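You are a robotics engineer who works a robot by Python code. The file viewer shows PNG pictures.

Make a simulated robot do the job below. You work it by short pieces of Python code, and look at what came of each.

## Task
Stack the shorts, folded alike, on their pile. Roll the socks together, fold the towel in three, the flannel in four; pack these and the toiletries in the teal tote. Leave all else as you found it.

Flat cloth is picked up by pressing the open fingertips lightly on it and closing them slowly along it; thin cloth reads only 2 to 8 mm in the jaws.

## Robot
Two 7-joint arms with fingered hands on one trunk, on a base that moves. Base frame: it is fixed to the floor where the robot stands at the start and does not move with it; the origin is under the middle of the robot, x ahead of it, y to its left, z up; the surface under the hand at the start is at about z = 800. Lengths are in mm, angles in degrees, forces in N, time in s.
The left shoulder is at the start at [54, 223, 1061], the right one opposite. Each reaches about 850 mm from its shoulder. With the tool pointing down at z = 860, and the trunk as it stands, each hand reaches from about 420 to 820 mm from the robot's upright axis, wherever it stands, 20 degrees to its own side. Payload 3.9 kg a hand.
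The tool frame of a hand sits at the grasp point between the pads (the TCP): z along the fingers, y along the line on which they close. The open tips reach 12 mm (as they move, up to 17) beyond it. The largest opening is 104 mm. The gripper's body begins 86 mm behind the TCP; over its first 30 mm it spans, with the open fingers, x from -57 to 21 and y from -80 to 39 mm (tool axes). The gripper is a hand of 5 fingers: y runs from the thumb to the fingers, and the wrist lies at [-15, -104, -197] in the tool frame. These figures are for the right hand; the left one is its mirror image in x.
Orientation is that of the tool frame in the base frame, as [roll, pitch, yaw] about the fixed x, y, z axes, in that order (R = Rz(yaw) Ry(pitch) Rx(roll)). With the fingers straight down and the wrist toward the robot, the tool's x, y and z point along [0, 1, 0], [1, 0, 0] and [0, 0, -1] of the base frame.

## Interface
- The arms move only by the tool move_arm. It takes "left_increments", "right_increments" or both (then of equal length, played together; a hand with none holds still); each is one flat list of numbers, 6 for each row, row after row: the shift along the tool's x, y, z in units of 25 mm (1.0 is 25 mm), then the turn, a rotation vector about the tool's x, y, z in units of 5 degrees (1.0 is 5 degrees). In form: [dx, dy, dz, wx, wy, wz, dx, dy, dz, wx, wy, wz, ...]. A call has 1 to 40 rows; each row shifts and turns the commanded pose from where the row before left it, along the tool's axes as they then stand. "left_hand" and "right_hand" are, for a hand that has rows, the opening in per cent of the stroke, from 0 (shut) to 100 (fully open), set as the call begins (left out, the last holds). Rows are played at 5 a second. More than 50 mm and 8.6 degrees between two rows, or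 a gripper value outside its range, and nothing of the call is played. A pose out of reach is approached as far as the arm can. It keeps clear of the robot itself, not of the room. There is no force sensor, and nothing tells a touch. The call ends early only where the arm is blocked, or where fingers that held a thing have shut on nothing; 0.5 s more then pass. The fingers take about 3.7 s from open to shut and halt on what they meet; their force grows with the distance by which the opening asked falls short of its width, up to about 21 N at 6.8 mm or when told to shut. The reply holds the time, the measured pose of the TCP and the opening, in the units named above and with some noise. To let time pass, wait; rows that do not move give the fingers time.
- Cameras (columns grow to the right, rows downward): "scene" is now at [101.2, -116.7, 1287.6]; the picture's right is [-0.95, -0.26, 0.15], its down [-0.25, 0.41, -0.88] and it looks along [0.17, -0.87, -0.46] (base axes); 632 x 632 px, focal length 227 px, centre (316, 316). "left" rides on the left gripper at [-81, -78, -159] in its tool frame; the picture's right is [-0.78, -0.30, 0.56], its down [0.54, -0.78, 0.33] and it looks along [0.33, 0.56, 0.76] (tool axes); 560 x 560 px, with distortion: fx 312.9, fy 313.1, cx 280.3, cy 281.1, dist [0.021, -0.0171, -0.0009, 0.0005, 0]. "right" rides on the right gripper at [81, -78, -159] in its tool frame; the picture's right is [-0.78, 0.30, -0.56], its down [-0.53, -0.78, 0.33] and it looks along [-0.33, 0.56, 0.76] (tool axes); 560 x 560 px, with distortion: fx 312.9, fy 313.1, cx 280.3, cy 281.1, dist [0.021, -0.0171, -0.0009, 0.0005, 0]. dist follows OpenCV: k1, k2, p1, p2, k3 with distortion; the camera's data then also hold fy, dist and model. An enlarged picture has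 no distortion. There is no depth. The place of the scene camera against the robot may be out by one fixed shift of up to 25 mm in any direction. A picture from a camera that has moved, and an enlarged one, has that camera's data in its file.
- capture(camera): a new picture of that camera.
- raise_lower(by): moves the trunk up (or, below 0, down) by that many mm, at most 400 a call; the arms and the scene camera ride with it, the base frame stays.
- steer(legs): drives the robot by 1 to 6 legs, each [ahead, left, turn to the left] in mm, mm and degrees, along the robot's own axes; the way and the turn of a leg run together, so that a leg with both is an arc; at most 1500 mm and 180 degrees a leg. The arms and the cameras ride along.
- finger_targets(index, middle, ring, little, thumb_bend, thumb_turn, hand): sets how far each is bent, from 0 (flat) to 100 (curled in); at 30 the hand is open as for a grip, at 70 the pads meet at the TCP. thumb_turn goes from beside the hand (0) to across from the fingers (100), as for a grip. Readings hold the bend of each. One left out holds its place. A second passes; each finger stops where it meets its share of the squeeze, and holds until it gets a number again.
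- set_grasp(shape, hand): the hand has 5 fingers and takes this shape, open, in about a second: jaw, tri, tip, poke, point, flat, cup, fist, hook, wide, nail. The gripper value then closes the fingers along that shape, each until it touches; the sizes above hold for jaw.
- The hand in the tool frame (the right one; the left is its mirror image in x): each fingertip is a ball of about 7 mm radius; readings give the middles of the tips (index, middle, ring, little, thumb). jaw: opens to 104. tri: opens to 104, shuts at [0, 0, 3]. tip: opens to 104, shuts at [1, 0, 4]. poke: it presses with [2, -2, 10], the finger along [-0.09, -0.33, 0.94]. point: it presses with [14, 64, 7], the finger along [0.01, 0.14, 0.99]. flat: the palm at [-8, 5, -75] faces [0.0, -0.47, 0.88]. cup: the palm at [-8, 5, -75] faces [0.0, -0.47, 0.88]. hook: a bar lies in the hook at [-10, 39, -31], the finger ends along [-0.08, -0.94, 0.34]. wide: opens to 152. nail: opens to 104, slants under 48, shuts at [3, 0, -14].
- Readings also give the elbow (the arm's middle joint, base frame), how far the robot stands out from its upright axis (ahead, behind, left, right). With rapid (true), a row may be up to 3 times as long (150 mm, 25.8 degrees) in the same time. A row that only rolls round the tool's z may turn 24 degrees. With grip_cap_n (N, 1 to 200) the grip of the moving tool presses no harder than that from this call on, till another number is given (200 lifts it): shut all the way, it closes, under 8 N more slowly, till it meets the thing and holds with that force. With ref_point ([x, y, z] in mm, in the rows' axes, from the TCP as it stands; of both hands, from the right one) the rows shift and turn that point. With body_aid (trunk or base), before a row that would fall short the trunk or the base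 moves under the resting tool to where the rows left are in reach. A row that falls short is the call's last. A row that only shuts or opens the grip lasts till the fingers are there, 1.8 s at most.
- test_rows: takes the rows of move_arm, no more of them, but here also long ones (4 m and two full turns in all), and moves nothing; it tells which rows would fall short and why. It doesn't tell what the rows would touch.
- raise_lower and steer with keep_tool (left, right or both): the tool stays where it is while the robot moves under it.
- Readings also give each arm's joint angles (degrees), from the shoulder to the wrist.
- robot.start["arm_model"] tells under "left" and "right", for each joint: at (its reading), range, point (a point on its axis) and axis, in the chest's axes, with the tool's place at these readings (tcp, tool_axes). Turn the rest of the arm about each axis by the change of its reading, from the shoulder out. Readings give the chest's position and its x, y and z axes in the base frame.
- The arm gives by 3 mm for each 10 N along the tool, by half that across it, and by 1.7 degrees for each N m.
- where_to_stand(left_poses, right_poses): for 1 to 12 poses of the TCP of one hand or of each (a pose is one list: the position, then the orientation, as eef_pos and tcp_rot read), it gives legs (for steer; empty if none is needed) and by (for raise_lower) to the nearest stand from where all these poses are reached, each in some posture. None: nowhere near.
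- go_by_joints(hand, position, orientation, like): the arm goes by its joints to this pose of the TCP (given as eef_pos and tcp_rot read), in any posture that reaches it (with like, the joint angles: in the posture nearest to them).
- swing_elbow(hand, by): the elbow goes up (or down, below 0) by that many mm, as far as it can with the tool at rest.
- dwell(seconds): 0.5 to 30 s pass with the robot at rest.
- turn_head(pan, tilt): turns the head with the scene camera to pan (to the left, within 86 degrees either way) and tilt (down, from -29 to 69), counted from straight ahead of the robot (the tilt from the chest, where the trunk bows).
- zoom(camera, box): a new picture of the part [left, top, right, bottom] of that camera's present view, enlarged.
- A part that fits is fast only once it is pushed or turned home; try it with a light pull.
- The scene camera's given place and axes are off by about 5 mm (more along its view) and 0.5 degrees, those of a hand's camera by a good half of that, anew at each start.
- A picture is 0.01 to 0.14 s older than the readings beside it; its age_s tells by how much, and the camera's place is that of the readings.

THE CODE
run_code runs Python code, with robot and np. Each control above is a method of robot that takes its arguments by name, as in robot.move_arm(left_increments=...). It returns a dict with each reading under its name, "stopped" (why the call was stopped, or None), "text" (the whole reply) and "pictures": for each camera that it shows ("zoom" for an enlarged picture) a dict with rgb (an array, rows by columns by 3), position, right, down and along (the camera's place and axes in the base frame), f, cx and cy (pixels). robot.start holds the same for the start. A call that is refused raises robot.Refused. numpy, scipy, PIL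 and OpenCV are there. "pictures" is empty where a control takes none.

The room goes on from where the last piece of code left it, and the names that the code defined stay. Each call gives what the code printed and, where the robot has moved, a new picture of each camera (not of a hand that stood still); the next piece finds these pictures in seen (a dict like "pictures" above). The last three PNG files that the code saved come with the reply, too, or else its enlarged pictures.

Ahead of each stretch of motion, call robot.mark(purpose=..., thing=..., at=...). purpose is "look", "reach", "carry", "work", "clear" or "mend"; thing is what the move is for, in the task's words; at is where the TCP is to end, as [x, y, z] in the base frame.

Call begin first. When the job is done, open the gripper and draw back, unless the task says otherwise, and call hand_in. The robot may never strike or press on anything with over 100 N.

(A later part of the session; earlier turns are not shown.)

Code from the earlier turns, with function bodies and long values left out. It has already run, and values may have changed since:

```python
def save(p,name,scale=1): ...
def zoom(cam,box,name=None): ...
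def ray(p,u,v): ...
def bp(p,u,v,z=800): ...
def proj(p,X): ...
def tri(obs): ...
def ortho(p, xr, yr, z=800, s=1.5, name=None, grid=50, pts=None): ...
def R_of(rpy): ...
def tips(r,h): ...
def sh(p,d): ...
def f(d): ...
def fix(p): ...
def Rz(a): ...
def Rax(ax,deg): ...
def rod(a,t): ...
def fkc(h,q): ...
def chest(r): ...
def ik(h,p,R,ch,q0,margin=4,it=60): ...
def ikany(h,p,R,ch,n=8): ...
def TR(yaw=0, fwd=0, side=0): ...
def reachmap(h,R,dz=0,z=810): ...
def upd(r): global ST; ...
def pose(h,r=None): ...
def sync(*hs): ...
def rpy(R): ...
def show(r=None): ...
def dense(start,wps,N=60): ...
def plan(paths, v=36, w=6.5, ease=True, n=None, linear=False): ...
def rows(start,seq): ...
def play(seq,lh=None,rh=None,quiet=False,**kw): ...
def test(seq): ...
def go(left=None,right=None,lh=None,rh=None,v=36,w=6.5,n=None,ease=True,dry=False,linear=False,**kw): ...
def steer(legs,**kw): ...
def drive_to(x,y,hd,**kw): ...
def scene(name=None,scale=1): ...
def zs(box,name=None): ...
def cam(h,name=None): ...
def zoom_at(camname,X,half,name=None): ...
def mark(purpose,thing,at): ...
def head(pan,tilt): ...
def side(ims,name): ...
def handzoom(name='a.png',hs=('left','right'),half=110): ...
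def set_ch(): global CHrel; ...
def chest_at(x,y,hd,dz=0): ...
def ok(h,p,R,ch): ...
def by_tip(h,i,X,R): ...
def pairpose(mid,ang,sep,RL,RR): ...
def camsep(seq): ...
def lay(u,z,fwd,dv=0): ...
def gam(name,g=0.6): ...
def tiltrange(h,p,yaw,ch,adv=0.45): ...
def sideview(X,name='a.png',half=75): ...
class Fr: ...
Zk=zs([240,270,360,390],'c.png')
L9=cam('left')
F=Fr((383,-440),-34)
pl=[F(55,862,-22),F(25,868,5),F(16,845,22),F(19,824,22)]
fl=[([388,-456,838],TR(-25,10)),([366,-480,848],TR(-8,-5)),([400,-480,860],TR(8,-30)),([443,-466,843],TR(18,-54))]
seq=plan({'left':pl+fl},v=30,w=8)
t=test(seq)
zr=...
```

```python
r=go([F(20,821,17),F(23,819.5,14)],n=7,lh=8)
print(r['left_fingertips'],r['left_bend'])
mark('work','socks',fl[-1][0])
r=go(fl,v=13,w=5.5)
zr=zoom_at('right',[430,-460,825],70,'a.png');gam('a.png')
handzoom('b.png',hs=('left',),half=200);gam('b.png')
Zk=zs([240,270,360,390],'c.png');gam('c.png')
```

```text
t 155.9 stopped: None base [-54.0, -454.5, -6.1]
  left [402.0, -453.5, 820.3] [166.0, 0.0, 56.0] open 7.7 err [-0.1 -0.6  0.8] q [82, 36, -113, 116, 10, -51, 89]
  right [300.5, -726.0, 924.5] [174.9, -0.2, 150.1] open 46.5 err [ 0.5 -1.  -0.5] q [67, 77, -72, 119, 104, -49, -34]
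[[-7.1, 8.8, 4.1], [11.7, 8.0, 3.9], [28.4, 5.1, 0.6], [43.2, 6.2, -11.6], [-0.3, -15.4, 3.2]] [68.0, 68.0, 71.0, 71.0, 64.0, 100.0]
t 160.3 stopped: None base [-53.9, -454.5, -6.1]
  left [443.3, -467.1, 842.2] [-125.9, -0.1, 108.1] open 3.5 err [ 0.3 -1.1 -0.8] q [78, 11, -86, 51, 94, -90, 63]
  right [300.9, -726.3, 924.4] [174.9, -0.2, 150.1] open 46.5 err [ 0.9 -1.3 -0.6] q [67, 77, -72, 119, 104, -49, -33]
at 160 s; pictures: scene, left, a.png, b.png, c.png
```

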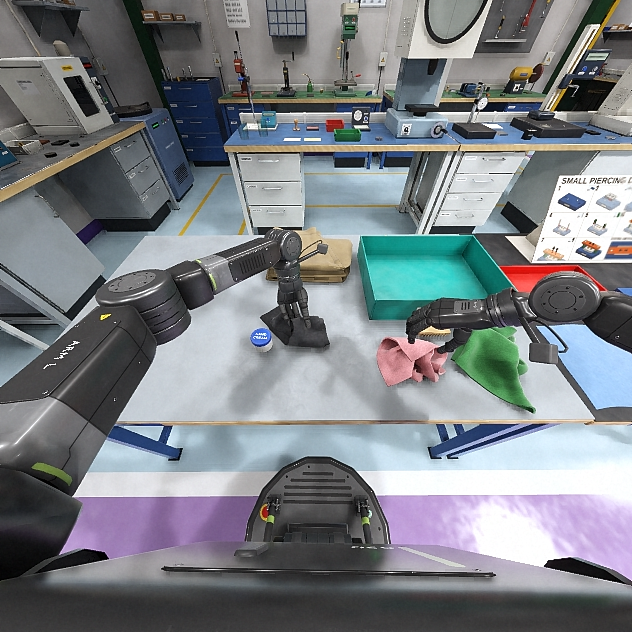

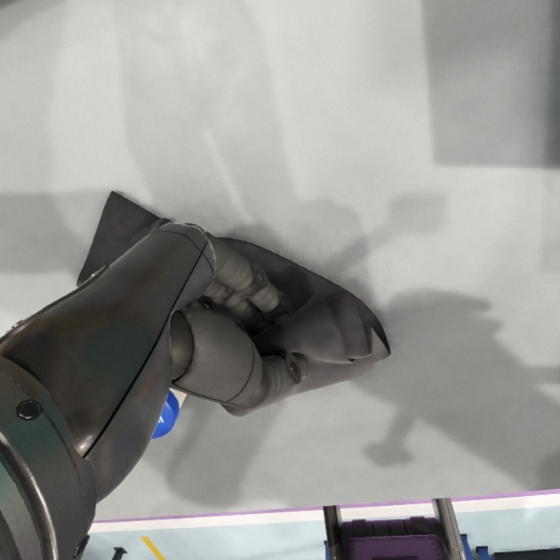

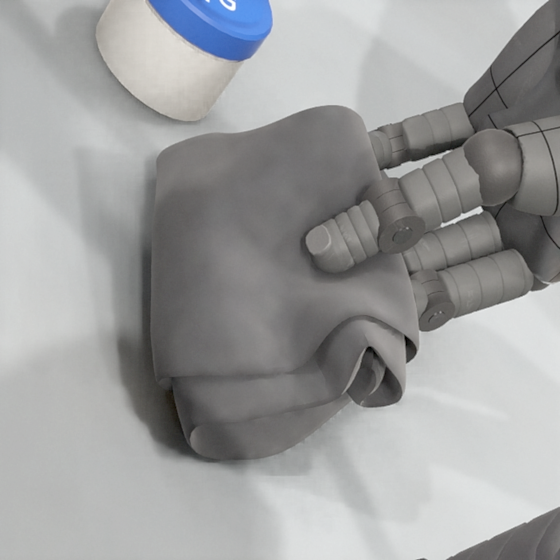

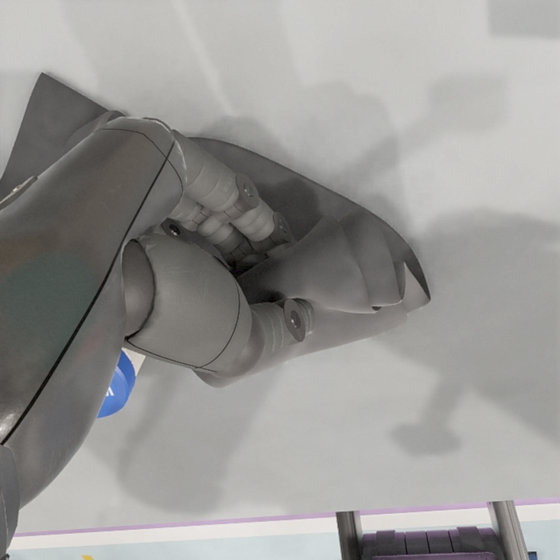

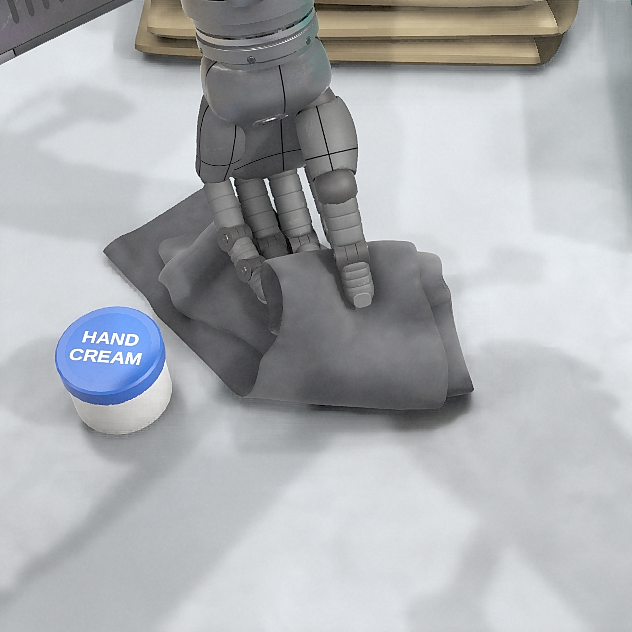

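```python
ortho(Zk,(340,640),(-560,-280),z=806,s=2.8,name='a.png',grid=20);gam('a.png')
L9=cam('left');print(bp(L9,112,191,803).round(),bp(L9,77,282,803).round(),bp(L9,245,240,805).round(),bp(L9,350,297,805).round(),bp(L9,390,354,808).round())
```

```text
[ 558. -390.  803.] [ 511. -325.  803.] [ 500. -459.  805.] [ 439. -512.  805.] [ 385. -527.  808.]
at 160 s; pictures: a.png
```

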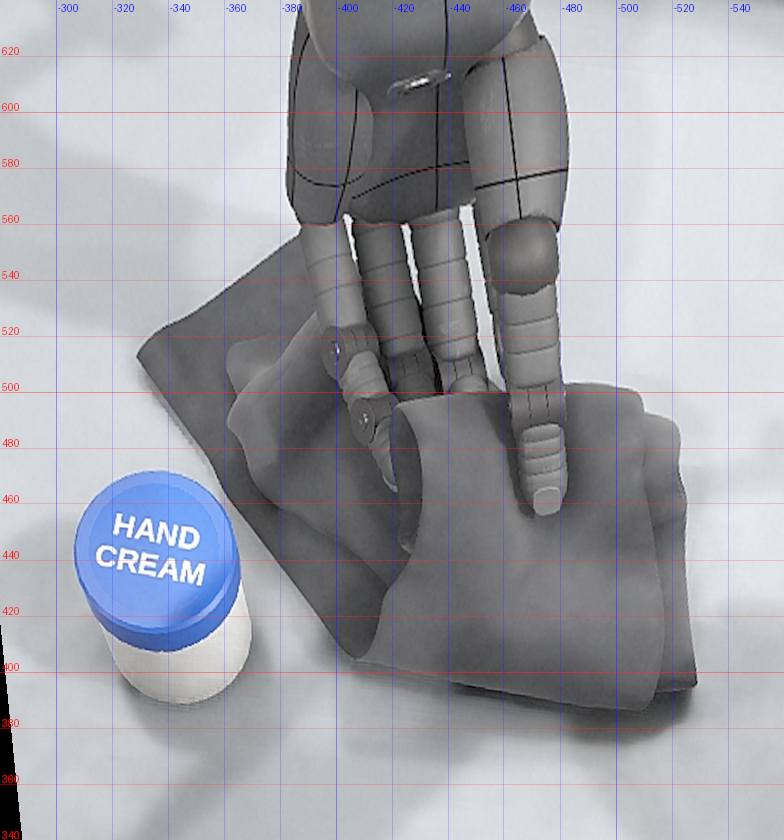

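```python
F=Fr((441,-447),40)
pl=[F(0,838,-52)];pl2=[F(3,839,-50),F(27,838,-36)]
t=test(plan({'left':pl+pl2},v=20))
if 'every row' in t['text']:
    r=go(pl,v=10,w=4.5)
    r=go(pl2,n=8,lh=22)
    zr=zoom_at('right',[440,-450,820],70,'a.png');gam('a.png')
    handzoom('b.png',hs=('left',),half=200);gam('b.png')
    Zk=zs([240,270,360,390],'c.png');gam('c.png')
```

```text
TEST 8 every row is in reach
left fingertips at the last pose, as now bent (base frame): [[468.0, -433.0, 829.0], [456.0, -421.0, 829.0], [445.0, -409.0, 836.0], [441.0, -393.0, 845.0], [449.0, -441.0, 844.0]]
t 162.1 stopped: None base [-53.9, -454.5, -6.1]
  left [440.9, -448.1, 837.8] [-127.7, -0.1, 130.1] open 3.5 err [-0.1 -1.1 -0.2] q [77, 23, -87, 68, 94, -82, 89]
  right [300.9, -726.1, 924.4] [174.9, -0.2, 150.1] open 46.5 err [ 0.9 -1.1 -0.6] q [67, 77, -72, 119, 104, -49, -34]
t 164.6 stopped: None base [-53.9, -454.5, -6.1]
  left [462.0, -430.8, 837.5] [-143.8, 0.0, 130.1] open 23.8 err [ 0.3 -1.2 -0.5] q [82, 23, -92, 75, 81, -81, 99]
  right [301.0, -726.2, 924.3] [174.9, -0.2, 150.1] open 46.5 err [ 1.  -1.2 -0.7] q [67, 77, -72, 119, 104, -49, -34]
at 165 s; pictures: scene, left, a.png, b.png, c.png
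```

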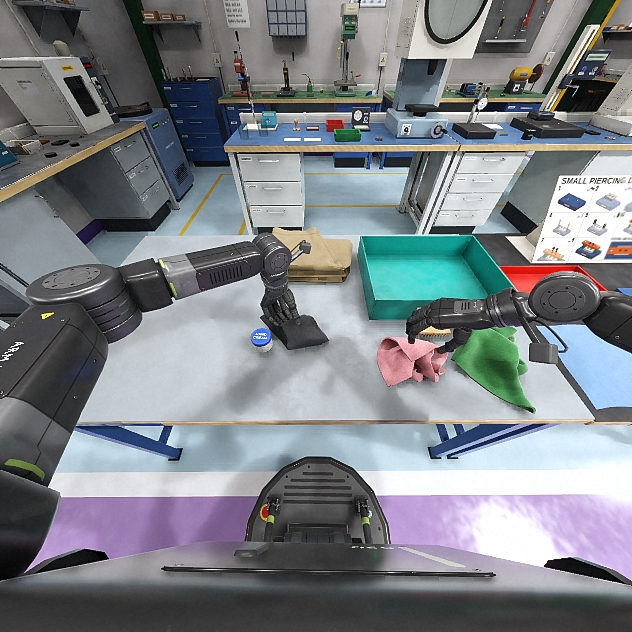

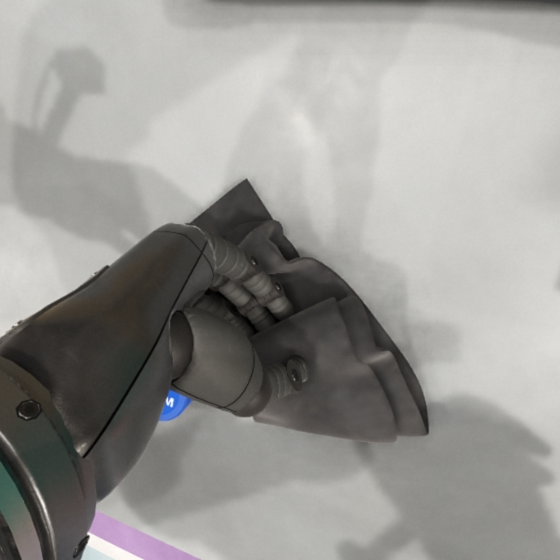

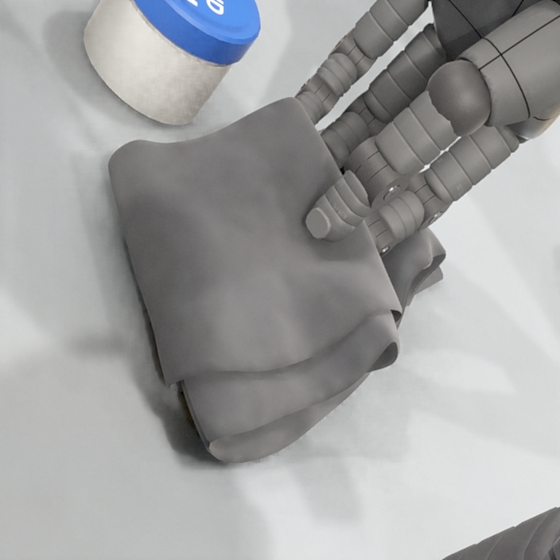

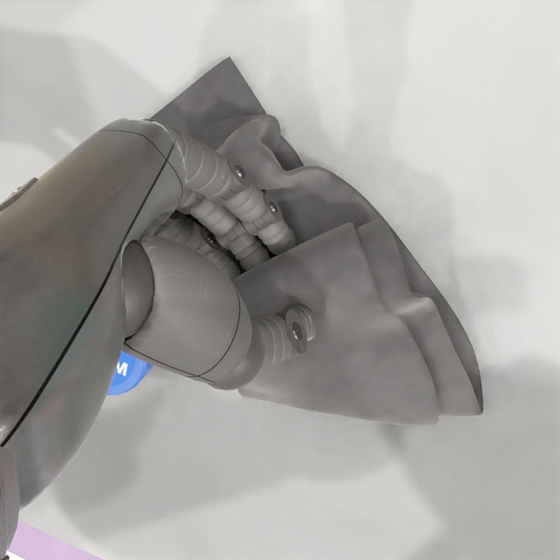

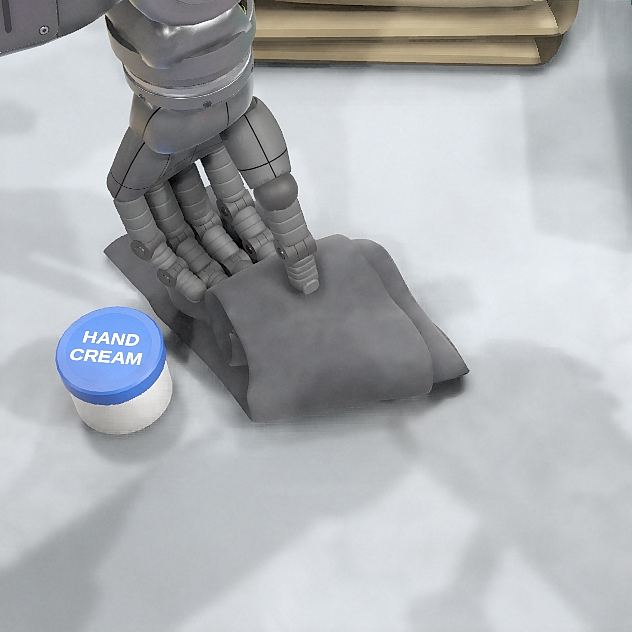

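```python
mark('reach','socks',[420,-460,824])
pl=[F(42,846,-28),([462,-432,880],TR(32,-8)),([425,-458,872],TR(20,16))]
r=go(pl,v=15,lh=70)
zr=zoom_at('right',[440,-450,820],70,'a.png');gam('a.png')
Zk=zs([240,270,360,390],'c.png');gam('c.png')
L9=cam('left')
side([ortho(Zk,(340,640),(-560,-300),z=815,s=2.4,grid=20),ortho(zr,(340,640),(-560,-300),z=815,s=2.4,grid=20)],'b.png');gam('b.png')
```

```text
t 167.2 stopped: None base [-53.9, -454.5, -6.1]
  left [424.8, -459.2, 871.4] [163.9, 0.2, 109.9] open 71.4 err [-0.2 -1.2 -0.6] q [91, 11, -114, 106, 39, -99, 129]
  right [300.9, -726.3, 924.3] [174.9, -0.2, 150.1] open 46.5 err [ 0.9 -1.3 -0.7] q [67, 77, -72, 119, 103, -49, -33]
at 167 s; pictures: scene, left, a.png, c.png, b.png
```

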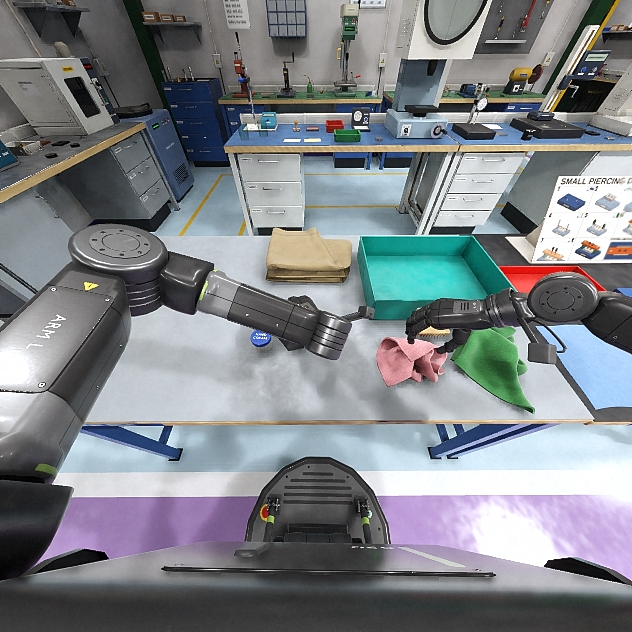

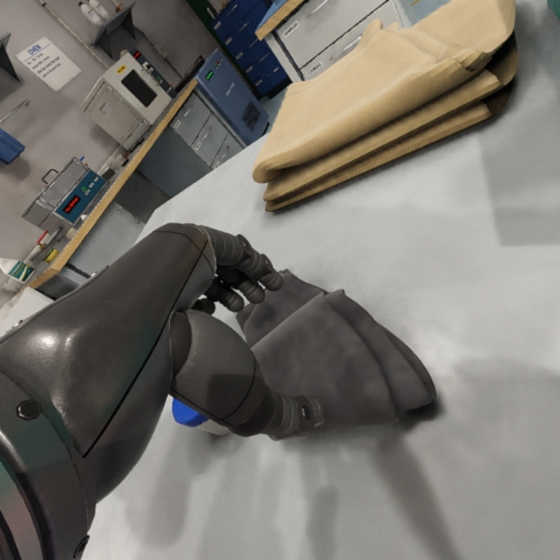

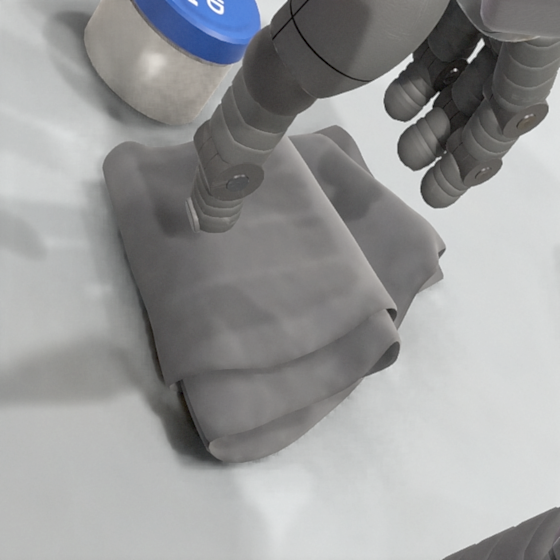

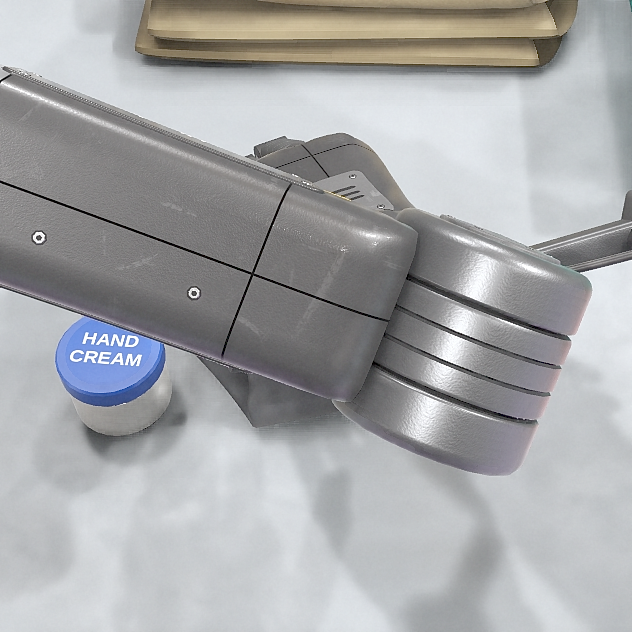

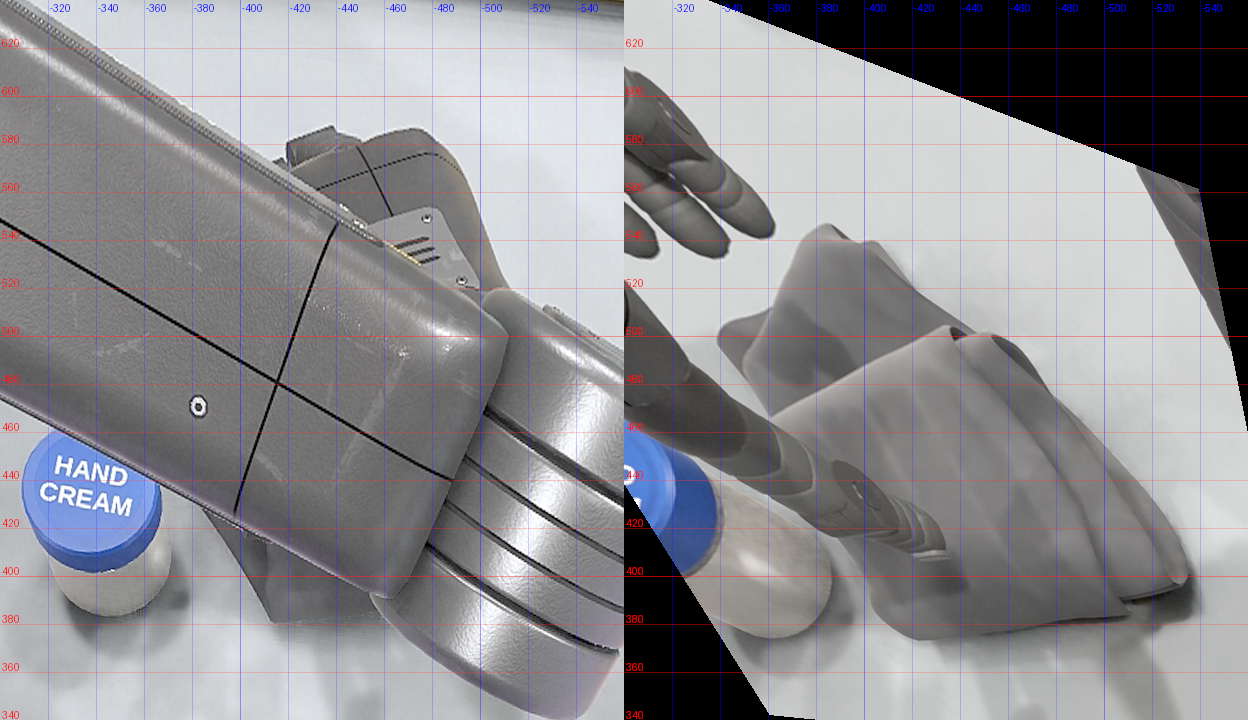

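```python
fr=tri([(zr,394,310),(L9,326,292)]);print(fr)
fr2=tri([(zr,398,345),(L9,344,290)]);print(fr2)
h=fr[0][2]
print('frontL',bp(zr,290,137,h).round(),bp(L9,252,347,h).round())
print('rearR',tri([(zr,168,386),(L9,398,423)]),tri([(zr,220,460),(L9,436,400)]),'rearL',bp(zr,108,160,812).round(),bp(Zk,254,427,806).round())
print('upper cuff',tri([(zr,445,250),(L9,288,270)]))
```

```text
(array([ 476.8, -465.3,  838. ]), array([1.6, 1.6]))
(array([ 475.8, -479.8,  836. ]), array([1.2, 1.2]))
frontL [ 443. -396.  838.] [ 445. -397.  838.]
rearR (array([ 392.4, -501.1,  805.3]), array([0.1, 0.1])) (array([ 406.1, -525.7,  805.9]), array([2.2, 2.2])) rearL [ 378. -414.  812.] [ 387. -412.  806.]
upper cuff (array([ 509.7, -427.2,  842.8]), array([1.5, 1.5]))
at 167 s; pictures: none, as the robot has not moved
```

```python
F=Fr((392,-468),22)
r=go([F(27,845,20),F(26,826.5,20)],v=12,lh=60)
print(tips(r,'left').round(1))
r=go([F(29,821.5,15),F(33,820,12)],n=10,lh=10)
print(r['left_fingertips'],r['left_bend'])
fl=[F(25,840,5),F(8,852,-10,-2),F(30,866,-32,0,4),F(62,848,-55,4,8)]
t=test(plan({'left':fl},v=20))
zr=zoom_at('right',[440,-450,820],70,'a.png');gam('a.png')
handzoom('b.png',hs=('left',),half=200);gam('b.png')
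```

```text
t 168.8 stopped: None base [-53.9, -454.5, -6.1]
  left [416.1, -459.8, 825.9] [160.1, -0.2, 112.0] open 61.9 err [-0.  -1.5 -0.6] q [86, 6, -119, 102, 34, -102, 135]
  right [300.8, -726.3, 924.5] [174.9, -0.2, 150.1] open 46.5 err [ 0.8 -1.3 -0.5] q [67, 77, -72, 119, 104, -50, -33]
[[ 452.4 -450.7  835.3]
 [ 446.5 -435.8  835.1]
 [ 441.  -420.7  838.8]
 [ 432.3 -408.   850.8]
 [ 383.2 -473.2  810. ]]
t 171.6 stopped: None base [-54.0, -454.5, -6.1]
  left [422.1, -457.2, 820.8] [168.0, -0.2, 111.9] open 7.7 err [-0.5 -1.6  0.8] q [87, 10, -116, 101, 39, -95, 130]
  right [300.6, -726.2, 924.4] [174.9, -0.2, 150.1] open 46.5 err [ 0.6 -1.2 -0.6] q [67, 77, -72, 119, 103, -49, -33]
[[-5.9, 10.7, 4.4], [10.8, 11.1, 4.0], [28.4, 6.9, 0.1], [43.1, 8.7, -11.5], [-1.2, -13.2, 2.8]] [67.0, 67.0, 70.0, 70.0, 67.0, 100.0]
TEST 12 every row is in reach
left fingertips at the last pose, as now bent (base frame): [[453.0, -446.0, 836.0], [445.0, -431.0, 836.0], [437.0, -416.0, 842.0], [439.0, -398.0, 848.0], [440.0, -448.0, 856.0]]
at 172 s; pictures: scene, left, a.png, b.png
```

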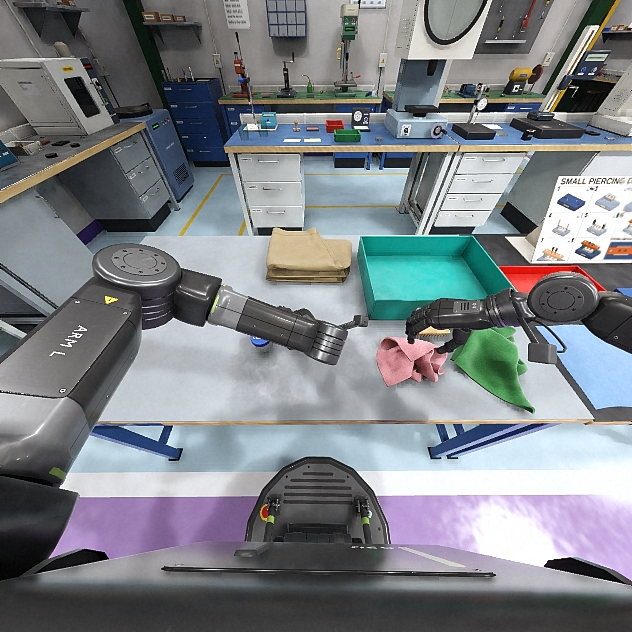

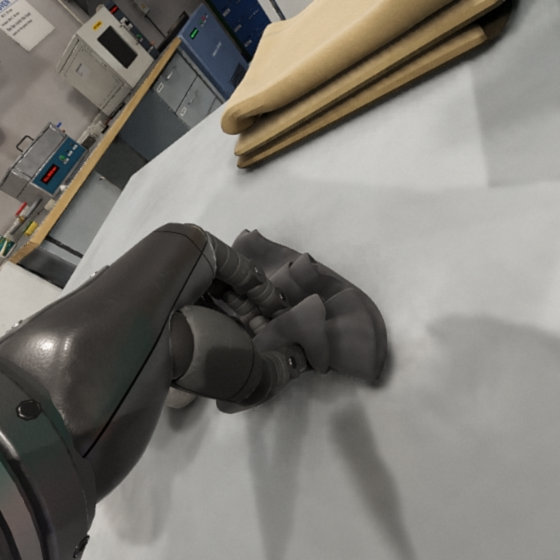

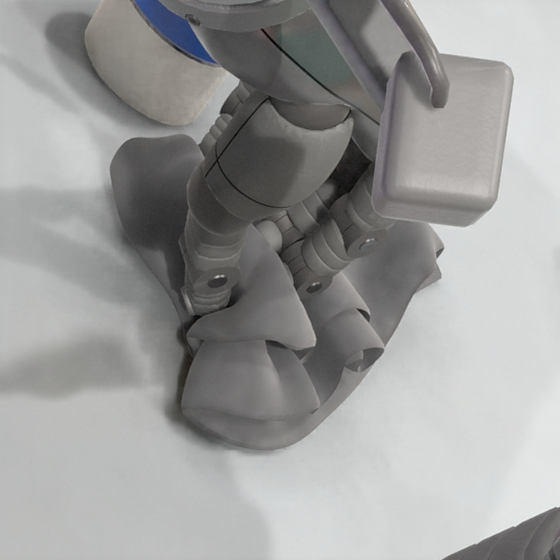

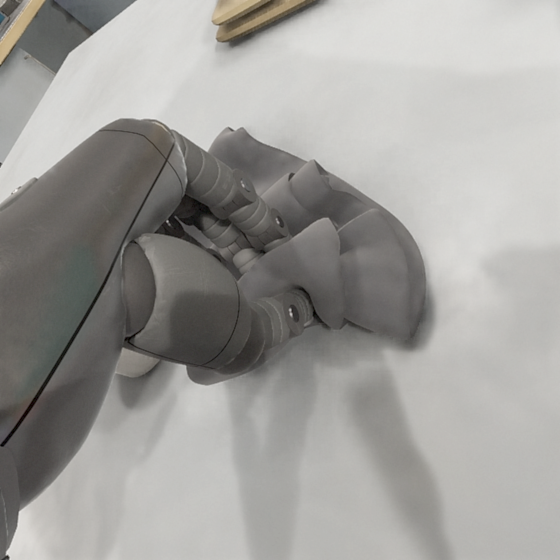

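```python
mark('work','socks',fl[-1][0])
r=go(fl,v=13,w=5.5)
zr=zoom_at('right',[440,-450,820],70,'a.png');gam('a.png')
handzoom('b.png',hs=('left',),half=200);gam('b.png')
Zk=zs([240,270,360,390],'c.png');gam('c.png')
```

```text
t 175.3 stopped: None base [-53.9, -454.5, -6.1]
  left [448.1, -441.5, 847.3] [-125.2, -0.1, 120.1] open 7.0 err [ 0.1 -0.4 -0.7] q [79, 19, -88, 59, 98, -86, 74]
  right [300.9, -726.2, 924.4] [174.9, -0.2, 150.1] open 46.5 err [ 0.9 -1.2 -0.6] q [67, 77, -72, 119, 104, -49, -34]
at 178 s; pictures: scene, left, a.png, b.png, c.png
```

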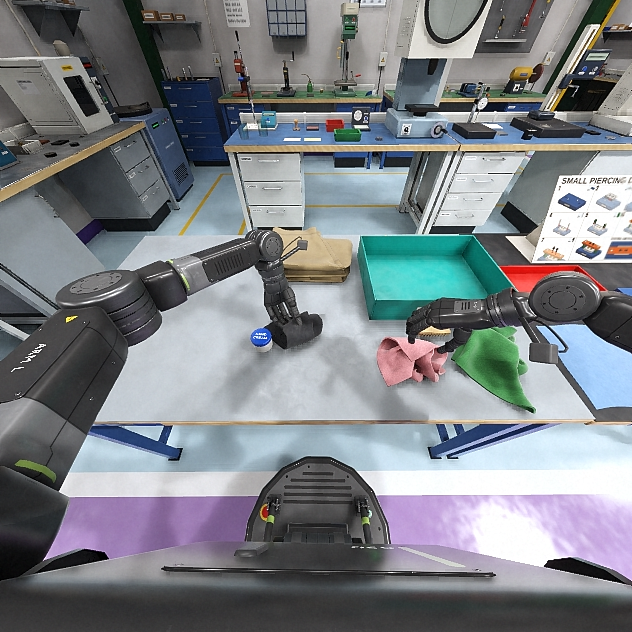

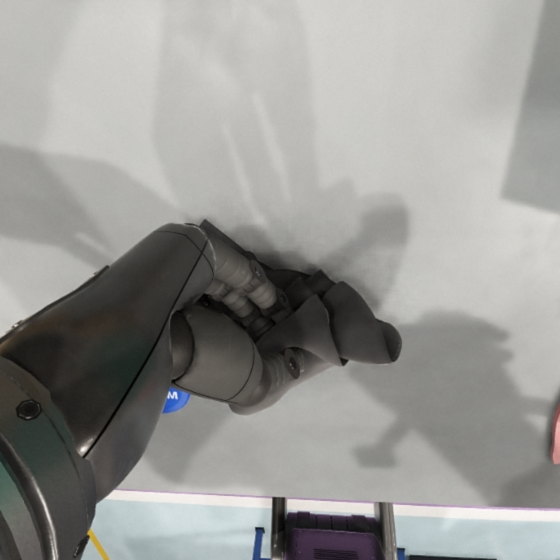

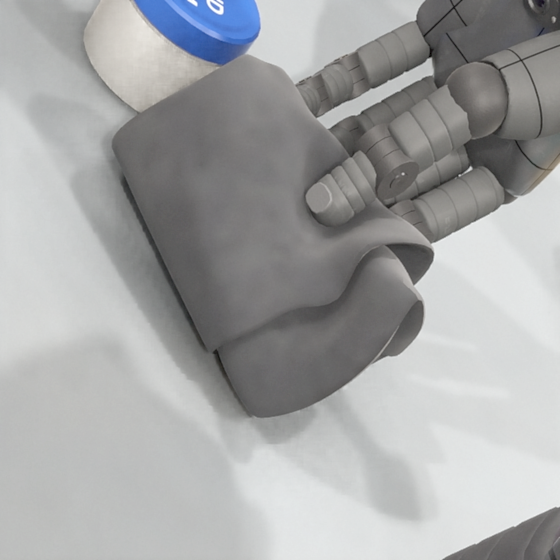

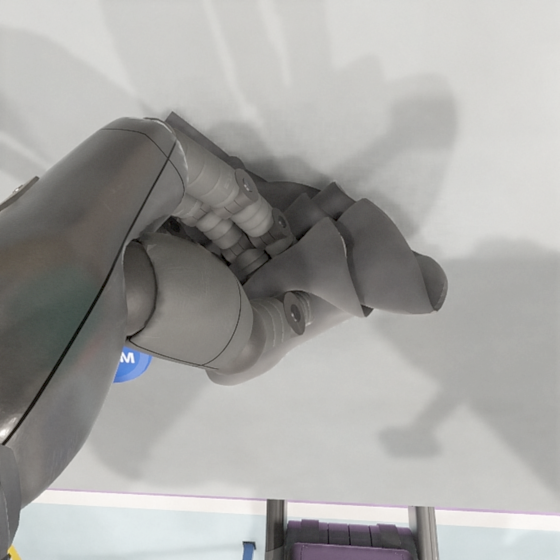

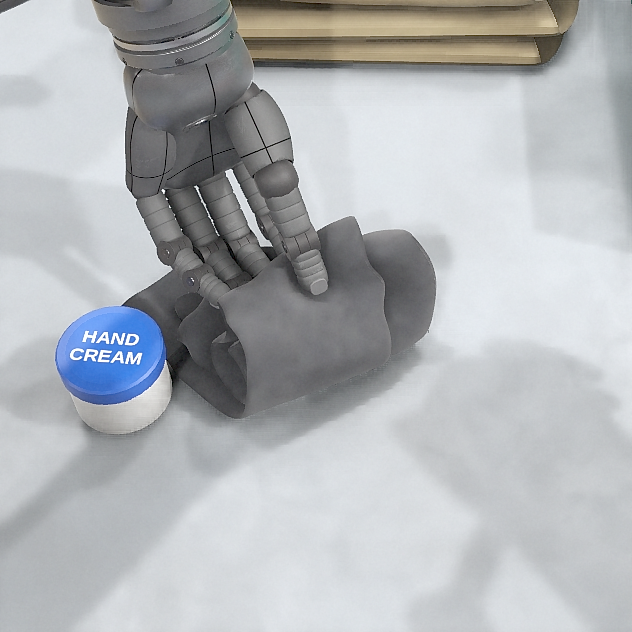

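```python
F=Fr((455,-435),32)
r=go([F(0,842,-53)],v=8)
r=go([F(3,843,-51),F(30,842,-36)],n=8,lh=24)
mark('clear','socks',[480,-425,885])
r=go([F(45,852,-28),([480,-425,890],TR(28,-5))],v=14,lh=65)
zr=zoom_at('right',[440,-450,820],70,'a.png');gam('a.png')
L9=cam('left');handzoom('b.png',hs=('left',),half=200);gam('b.png')
Zk=zs([240,270,360,390],'c.png');gam('c.png')
```

```text
t 178.9 stopped: None base [-53.9, -454.5, -6.1]
  left [455.5, -435.4, 840.7] [-127.0, -0.3, 122.0] open 7.0 err [ 0.5 -0.4 -1.3] q [79, 20, -88, 59, 96, -85, 76]
  right [301.0, -726.3, 924.3] [174.9, -0.2, 150.1] open 46.5 err [ 1.  -1.3 -0.7] q [67, 77, -72, 119, 104, -49, -34]
t 181.3 stopped: None base [-53.9, -454.5, -6.1]
  left [480.6, -420.1, 841.5] [-143.8, -0.2, 122.0] open 22.8 err [ 0.2 -1.  -0.5] q [84, 22, -94, 68, 84, -80, 86]
  right [301.0, -726.2, 924.3] [174.9, -0.2, 150.1] open 46.5 err [ 1.  -1.2 -0.7] q [67, 77, -72, 119, 104, -49, -34]
t 183.5 stopped: None base [-53.9, -454.5, -6.1]
  left [480.0, -425.5, 889.0] [-174.9, 0.0, 118.3] open 68.9 err [ 0.  -0.5 -1. ] q [93, 20, -104, 92, 60, -86, 111]
  right [301.0, -726.2, 924.3] [174.9, -0.2, 150.1] open 46.5 err [ 1.  -1.2 -0.7] q [67, 77, -72, 119, 104, -49, -34]
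at 183 s; pictures: scene, left, a.png, b.png, c.png
```

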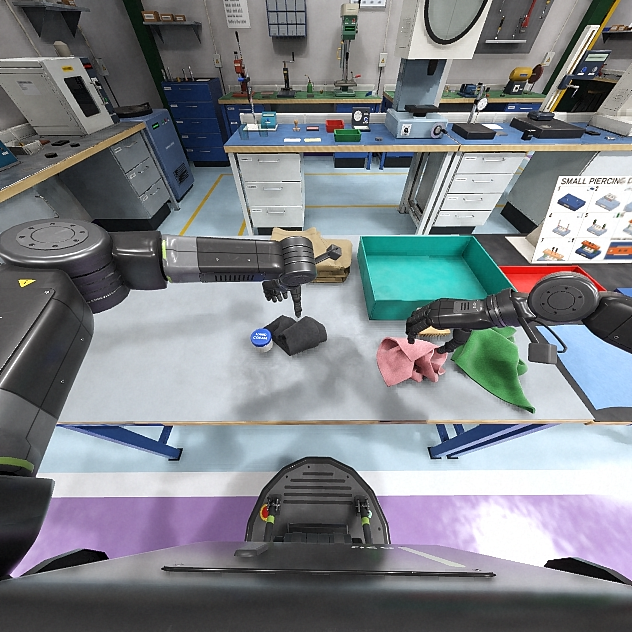

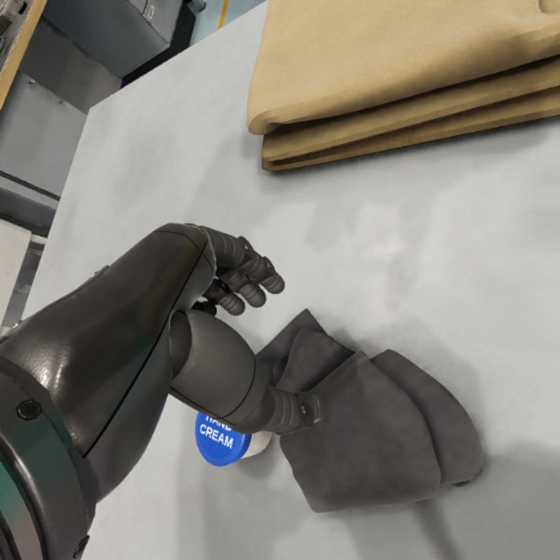

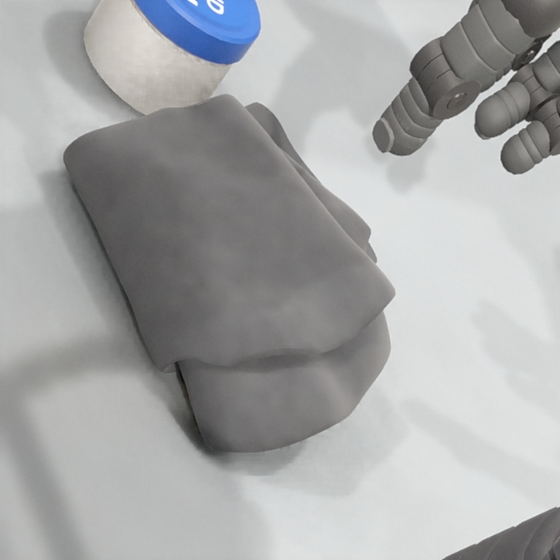

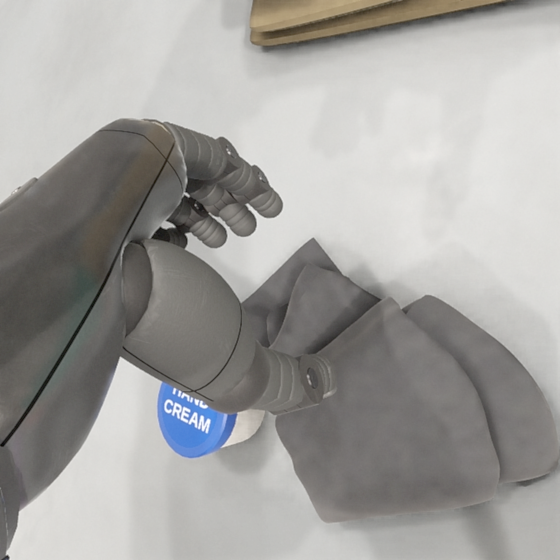

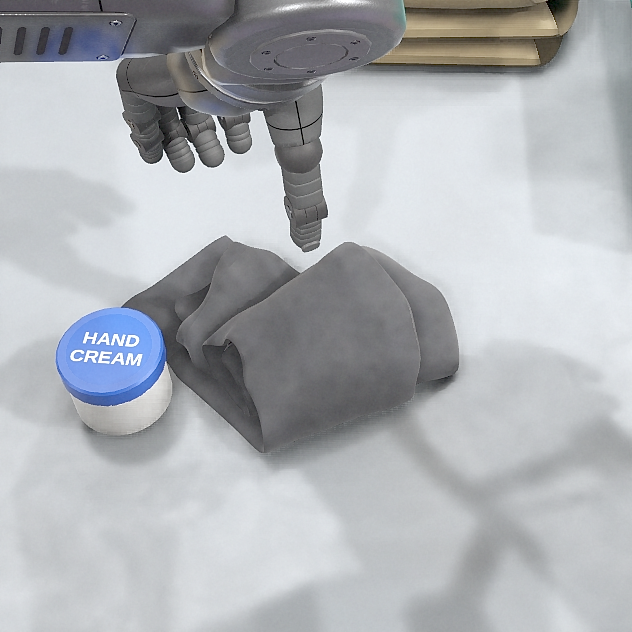

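```python
print('rearL',tri([(Zk,265,452),(L9,315,512)]),'rearR',tri([(Zk,413,399),(L9,437,497),(zr,168,372)]))
print('frontR',tri([(Zk,350,242),(L9,362,351),(zr,394,293)]),'frontL',tri([(Zk,207,346),(zr,230,96)]))
print('cuffR',bp(Zk,225,236,803).round(),bp(L9,307,308,803).round(),'cuffL',bp(Zk,122,305,803).round())
print('right end',tri([(Zk,455,382),(L9,470,483),(zr,215,452)]))
ortho(Zk,(320,560),(-560,-300),z=815,s=3,name='a.png',grid=20);gam('a.png')
```

```text
rearL (array([ 365.4, -417.2,  816.5]), array([0.9, 0.9])) rearR (array([ 392.1, -496.1,  807.9]), array([0.9, 0.9, 0.9]))
frontR (array([ 473.6, -464.8,  844.7]), array([5.7, 5.4, 3.6])) frontL (array([ 415.6, -392.2,  840.1]), array([0.4, 0.4]))
cuffR [ 520. -399.  803.] [ 517. -396.  803.] cuffL [ 476. -340.  803.]
right end (array([ 404.9, -518.7,  804.2]), array([1.7, 5.2, 4.7]))
at 183 s; pictures: a.png
```

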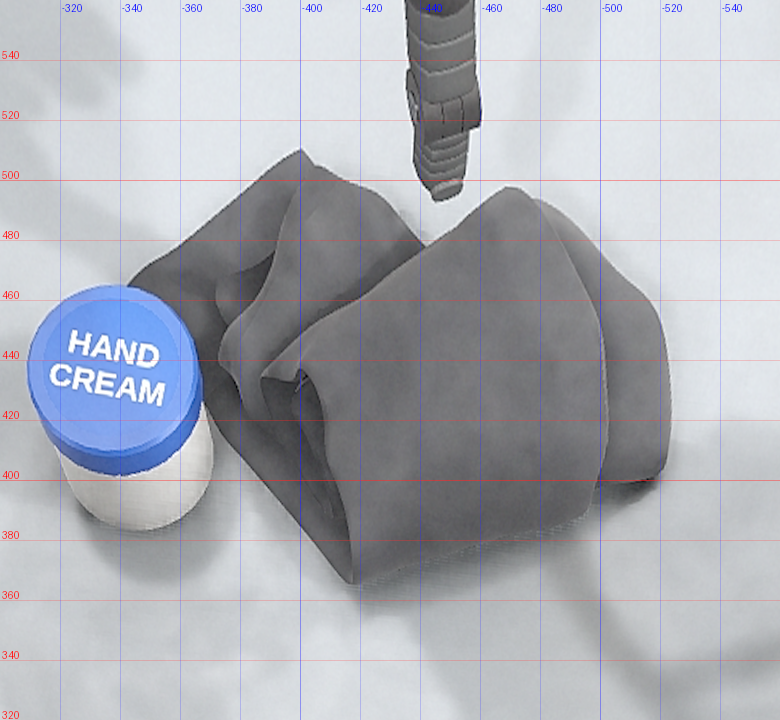

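```python
F=Fr((381,-464),25)
mark('reach','socks',F(26,826.5,20)[0])
r=go([F(45,880,12),F(27,852,20),F(26,826.5,20)],v=16,lh=61)
print(tips(r,'left').round(1))
r=go([F(29,822,15),F(33,820.5,12)],n=10,lh=10)
print(r['left_fingertips'],r['left_bend'])
fl=[([400,-462,845],TR(20,5)),([372,-488,856],TR(8,-8)),([395,-484,868],TR(13,-32)),([432,-470,850],TR(20,-55))]
mark('work','socks',fl[-1][0])
r=go(fl,v=13,w=5.5)
zr=zoom_at('right',[430,-460,820],70,'a.png');gam('a.png')
L9=cam('left');handzoom('b.png',hs=('left',),half=200);gam('b.png')
Zk=zs([240,270,360,390],'c.png');gam('c.png')
```

```text
t 185.7 stopped: None base [-53.9, -454.5, -6.1]
  left [404.6, -453.6, 826.3] [160.0, 0.0, 115.1] open 65.5 err [ 0.  -0.6 -0.2] q [87, 5, -120, 103, 38, -105, 139]
  right [300.9, -726.1, 924.6] [174.9, -0.2, 150.1] open 46.5 err [ 0.9 -1.1 -0.4] q [67, 77, -72, 119, 104, -50, -33]
[[ 442.1 -443.   836.3]
 [ 434.4 -427.6  835.5]
 [ 427.1 -413.3  840.9]
 [ 418.5 -399.8  851.9]
 [ 371.8 -469.3  810. ]]
t 188.3 stopped: None base [-54.0, -454.5, -6.1]
  left [410.6, -451.6, 822.3] [168.0, 0.2, 114.9] open 7.0 err [-0.3 -1.5  1.8] q [87, 10, -117, 103, 41, -98, 134]
  right [300.2, -726.2, 924.6] [174.9, -0.2, 150.1] open 46.5 err [ 0.2 -1.2 -0.4] q [67, 77, -72, 119, 104, -50, -33]
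[[-5.5, 8.1, 4.1], [10.9, 7.3, 2.3], [26.9, 2.4, 0.6], [42.9, 4.8, -12.4], [0.2, -16.4, 2.2]] [69.0, 70.0, 71.0, 71.0, 64.0, 100.0]
t 192.3 stopped: None base [-53.9, -454.5, -6.1]
  left [431.7, -471.0, 849.2] [-125.0, -0.1, 109.7] open 3.8 err [-0.3 -1.  -0.8] q [81, 13, -92, 56, 100, -87, 67]
  right [300.9, -726.3, 924.4] [174.9, -0.2, 150.1] open 46.5 err [ 0.9 -1.3 -0.6] q [67, 77, -72, 119, 104, -49, -33]
at 195 s; pictures: scene, left, a.png, b.png, c.png
```

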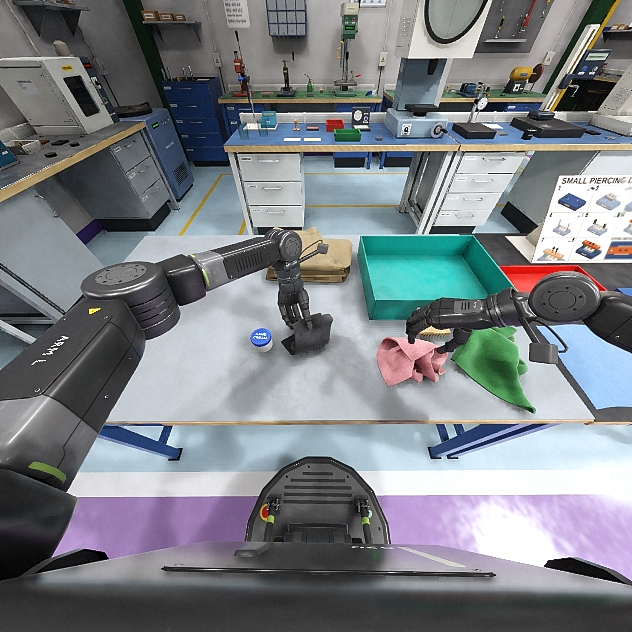

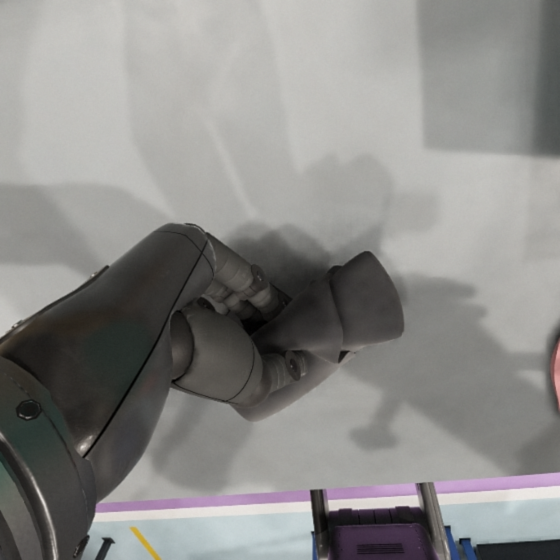

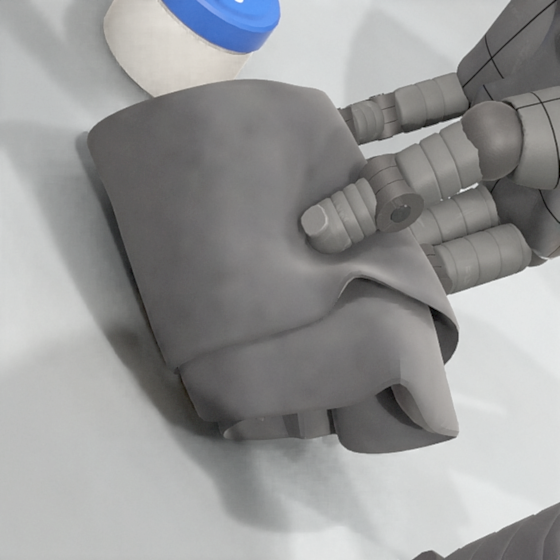

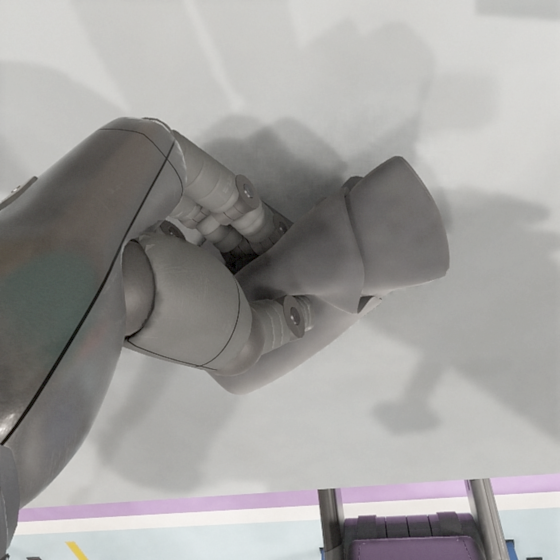

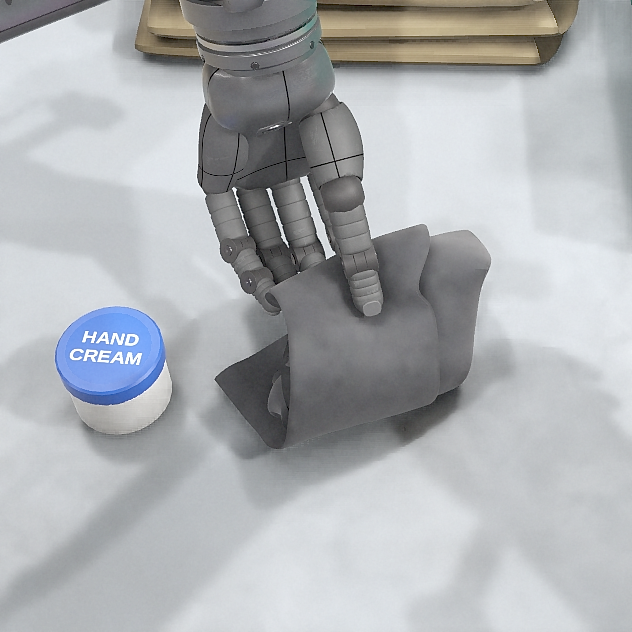

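```python
F=Fr((425,-456),27)
r=go([F(0,842,-53)],v=8)
r=go([F(3,843,-51),F(30,843,-36)],n=8,lh=24)
mark('clear','socks',[470,-425,910])
r=go([F(48,853,-28),([470,-425,910],TR(15,-3))],v=15,lh=50)
zr=zoom_at('right',[430,-460,820],70,'a.png');gam('a.png')
L9=cam('left');handzoom('b.png',hs=('left',),half=230);gam('b.png')
Zk=zs([240,270,360,390],'c.png');gam('c.png')
```

```text
t 196.1 stopped: None base [-53.9, -454.5, -6.1]
  left [425.3, -456.8, 841.0] [-126.9, -0.2, 117.1] open 3.8 err [ 0.3 -0.8 -1. ] q [82, 19, -94, 65, 100, -82, 78]
  right [301.1, -726.2, 924.3] [174.9, -0.2, 150.1] open 46.5 err [ 1.1 -1.2 -0.7] q [67, 77, -72, 119, 104, -49, -33]
t 198.3 stopped: None base [-53.9, -454.5, -6.1]
  left [451.9, -443.9, 841.6] [-143.9, 0.1, 117.1] open 24.8 err [ 0.2 -1.5 -1.4] q [86, 21, -99, 74, 86, -78, 88]
  right [301.1, -726.2, 924.3] [174.9, -0.2, 150.1] open 46.5 err [ 1.1 -1.2 -0.7] q [67, 77, -72, 119, 104, -49, -33]
t 200.8 stopped: None base [-53.9, -454.5, -6.1]
  left [470.4, -425.9, 909.3] [-176.8, 0.1, 105.1] open 52.1 err [ 0.4 -0.9 -0.7] q [98, 24, -107, 99, 59, -80, 104]
  right [301.1, -726.1, 924.3] [174.9, -0.2, 150.1] open 46.5 err [ 1.1 -1.1 -0.7] q [67, 77, -72, 119, 104, -49, -33]
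at 201 s; pictures: scene, left, a.png, b.png, c.png
```

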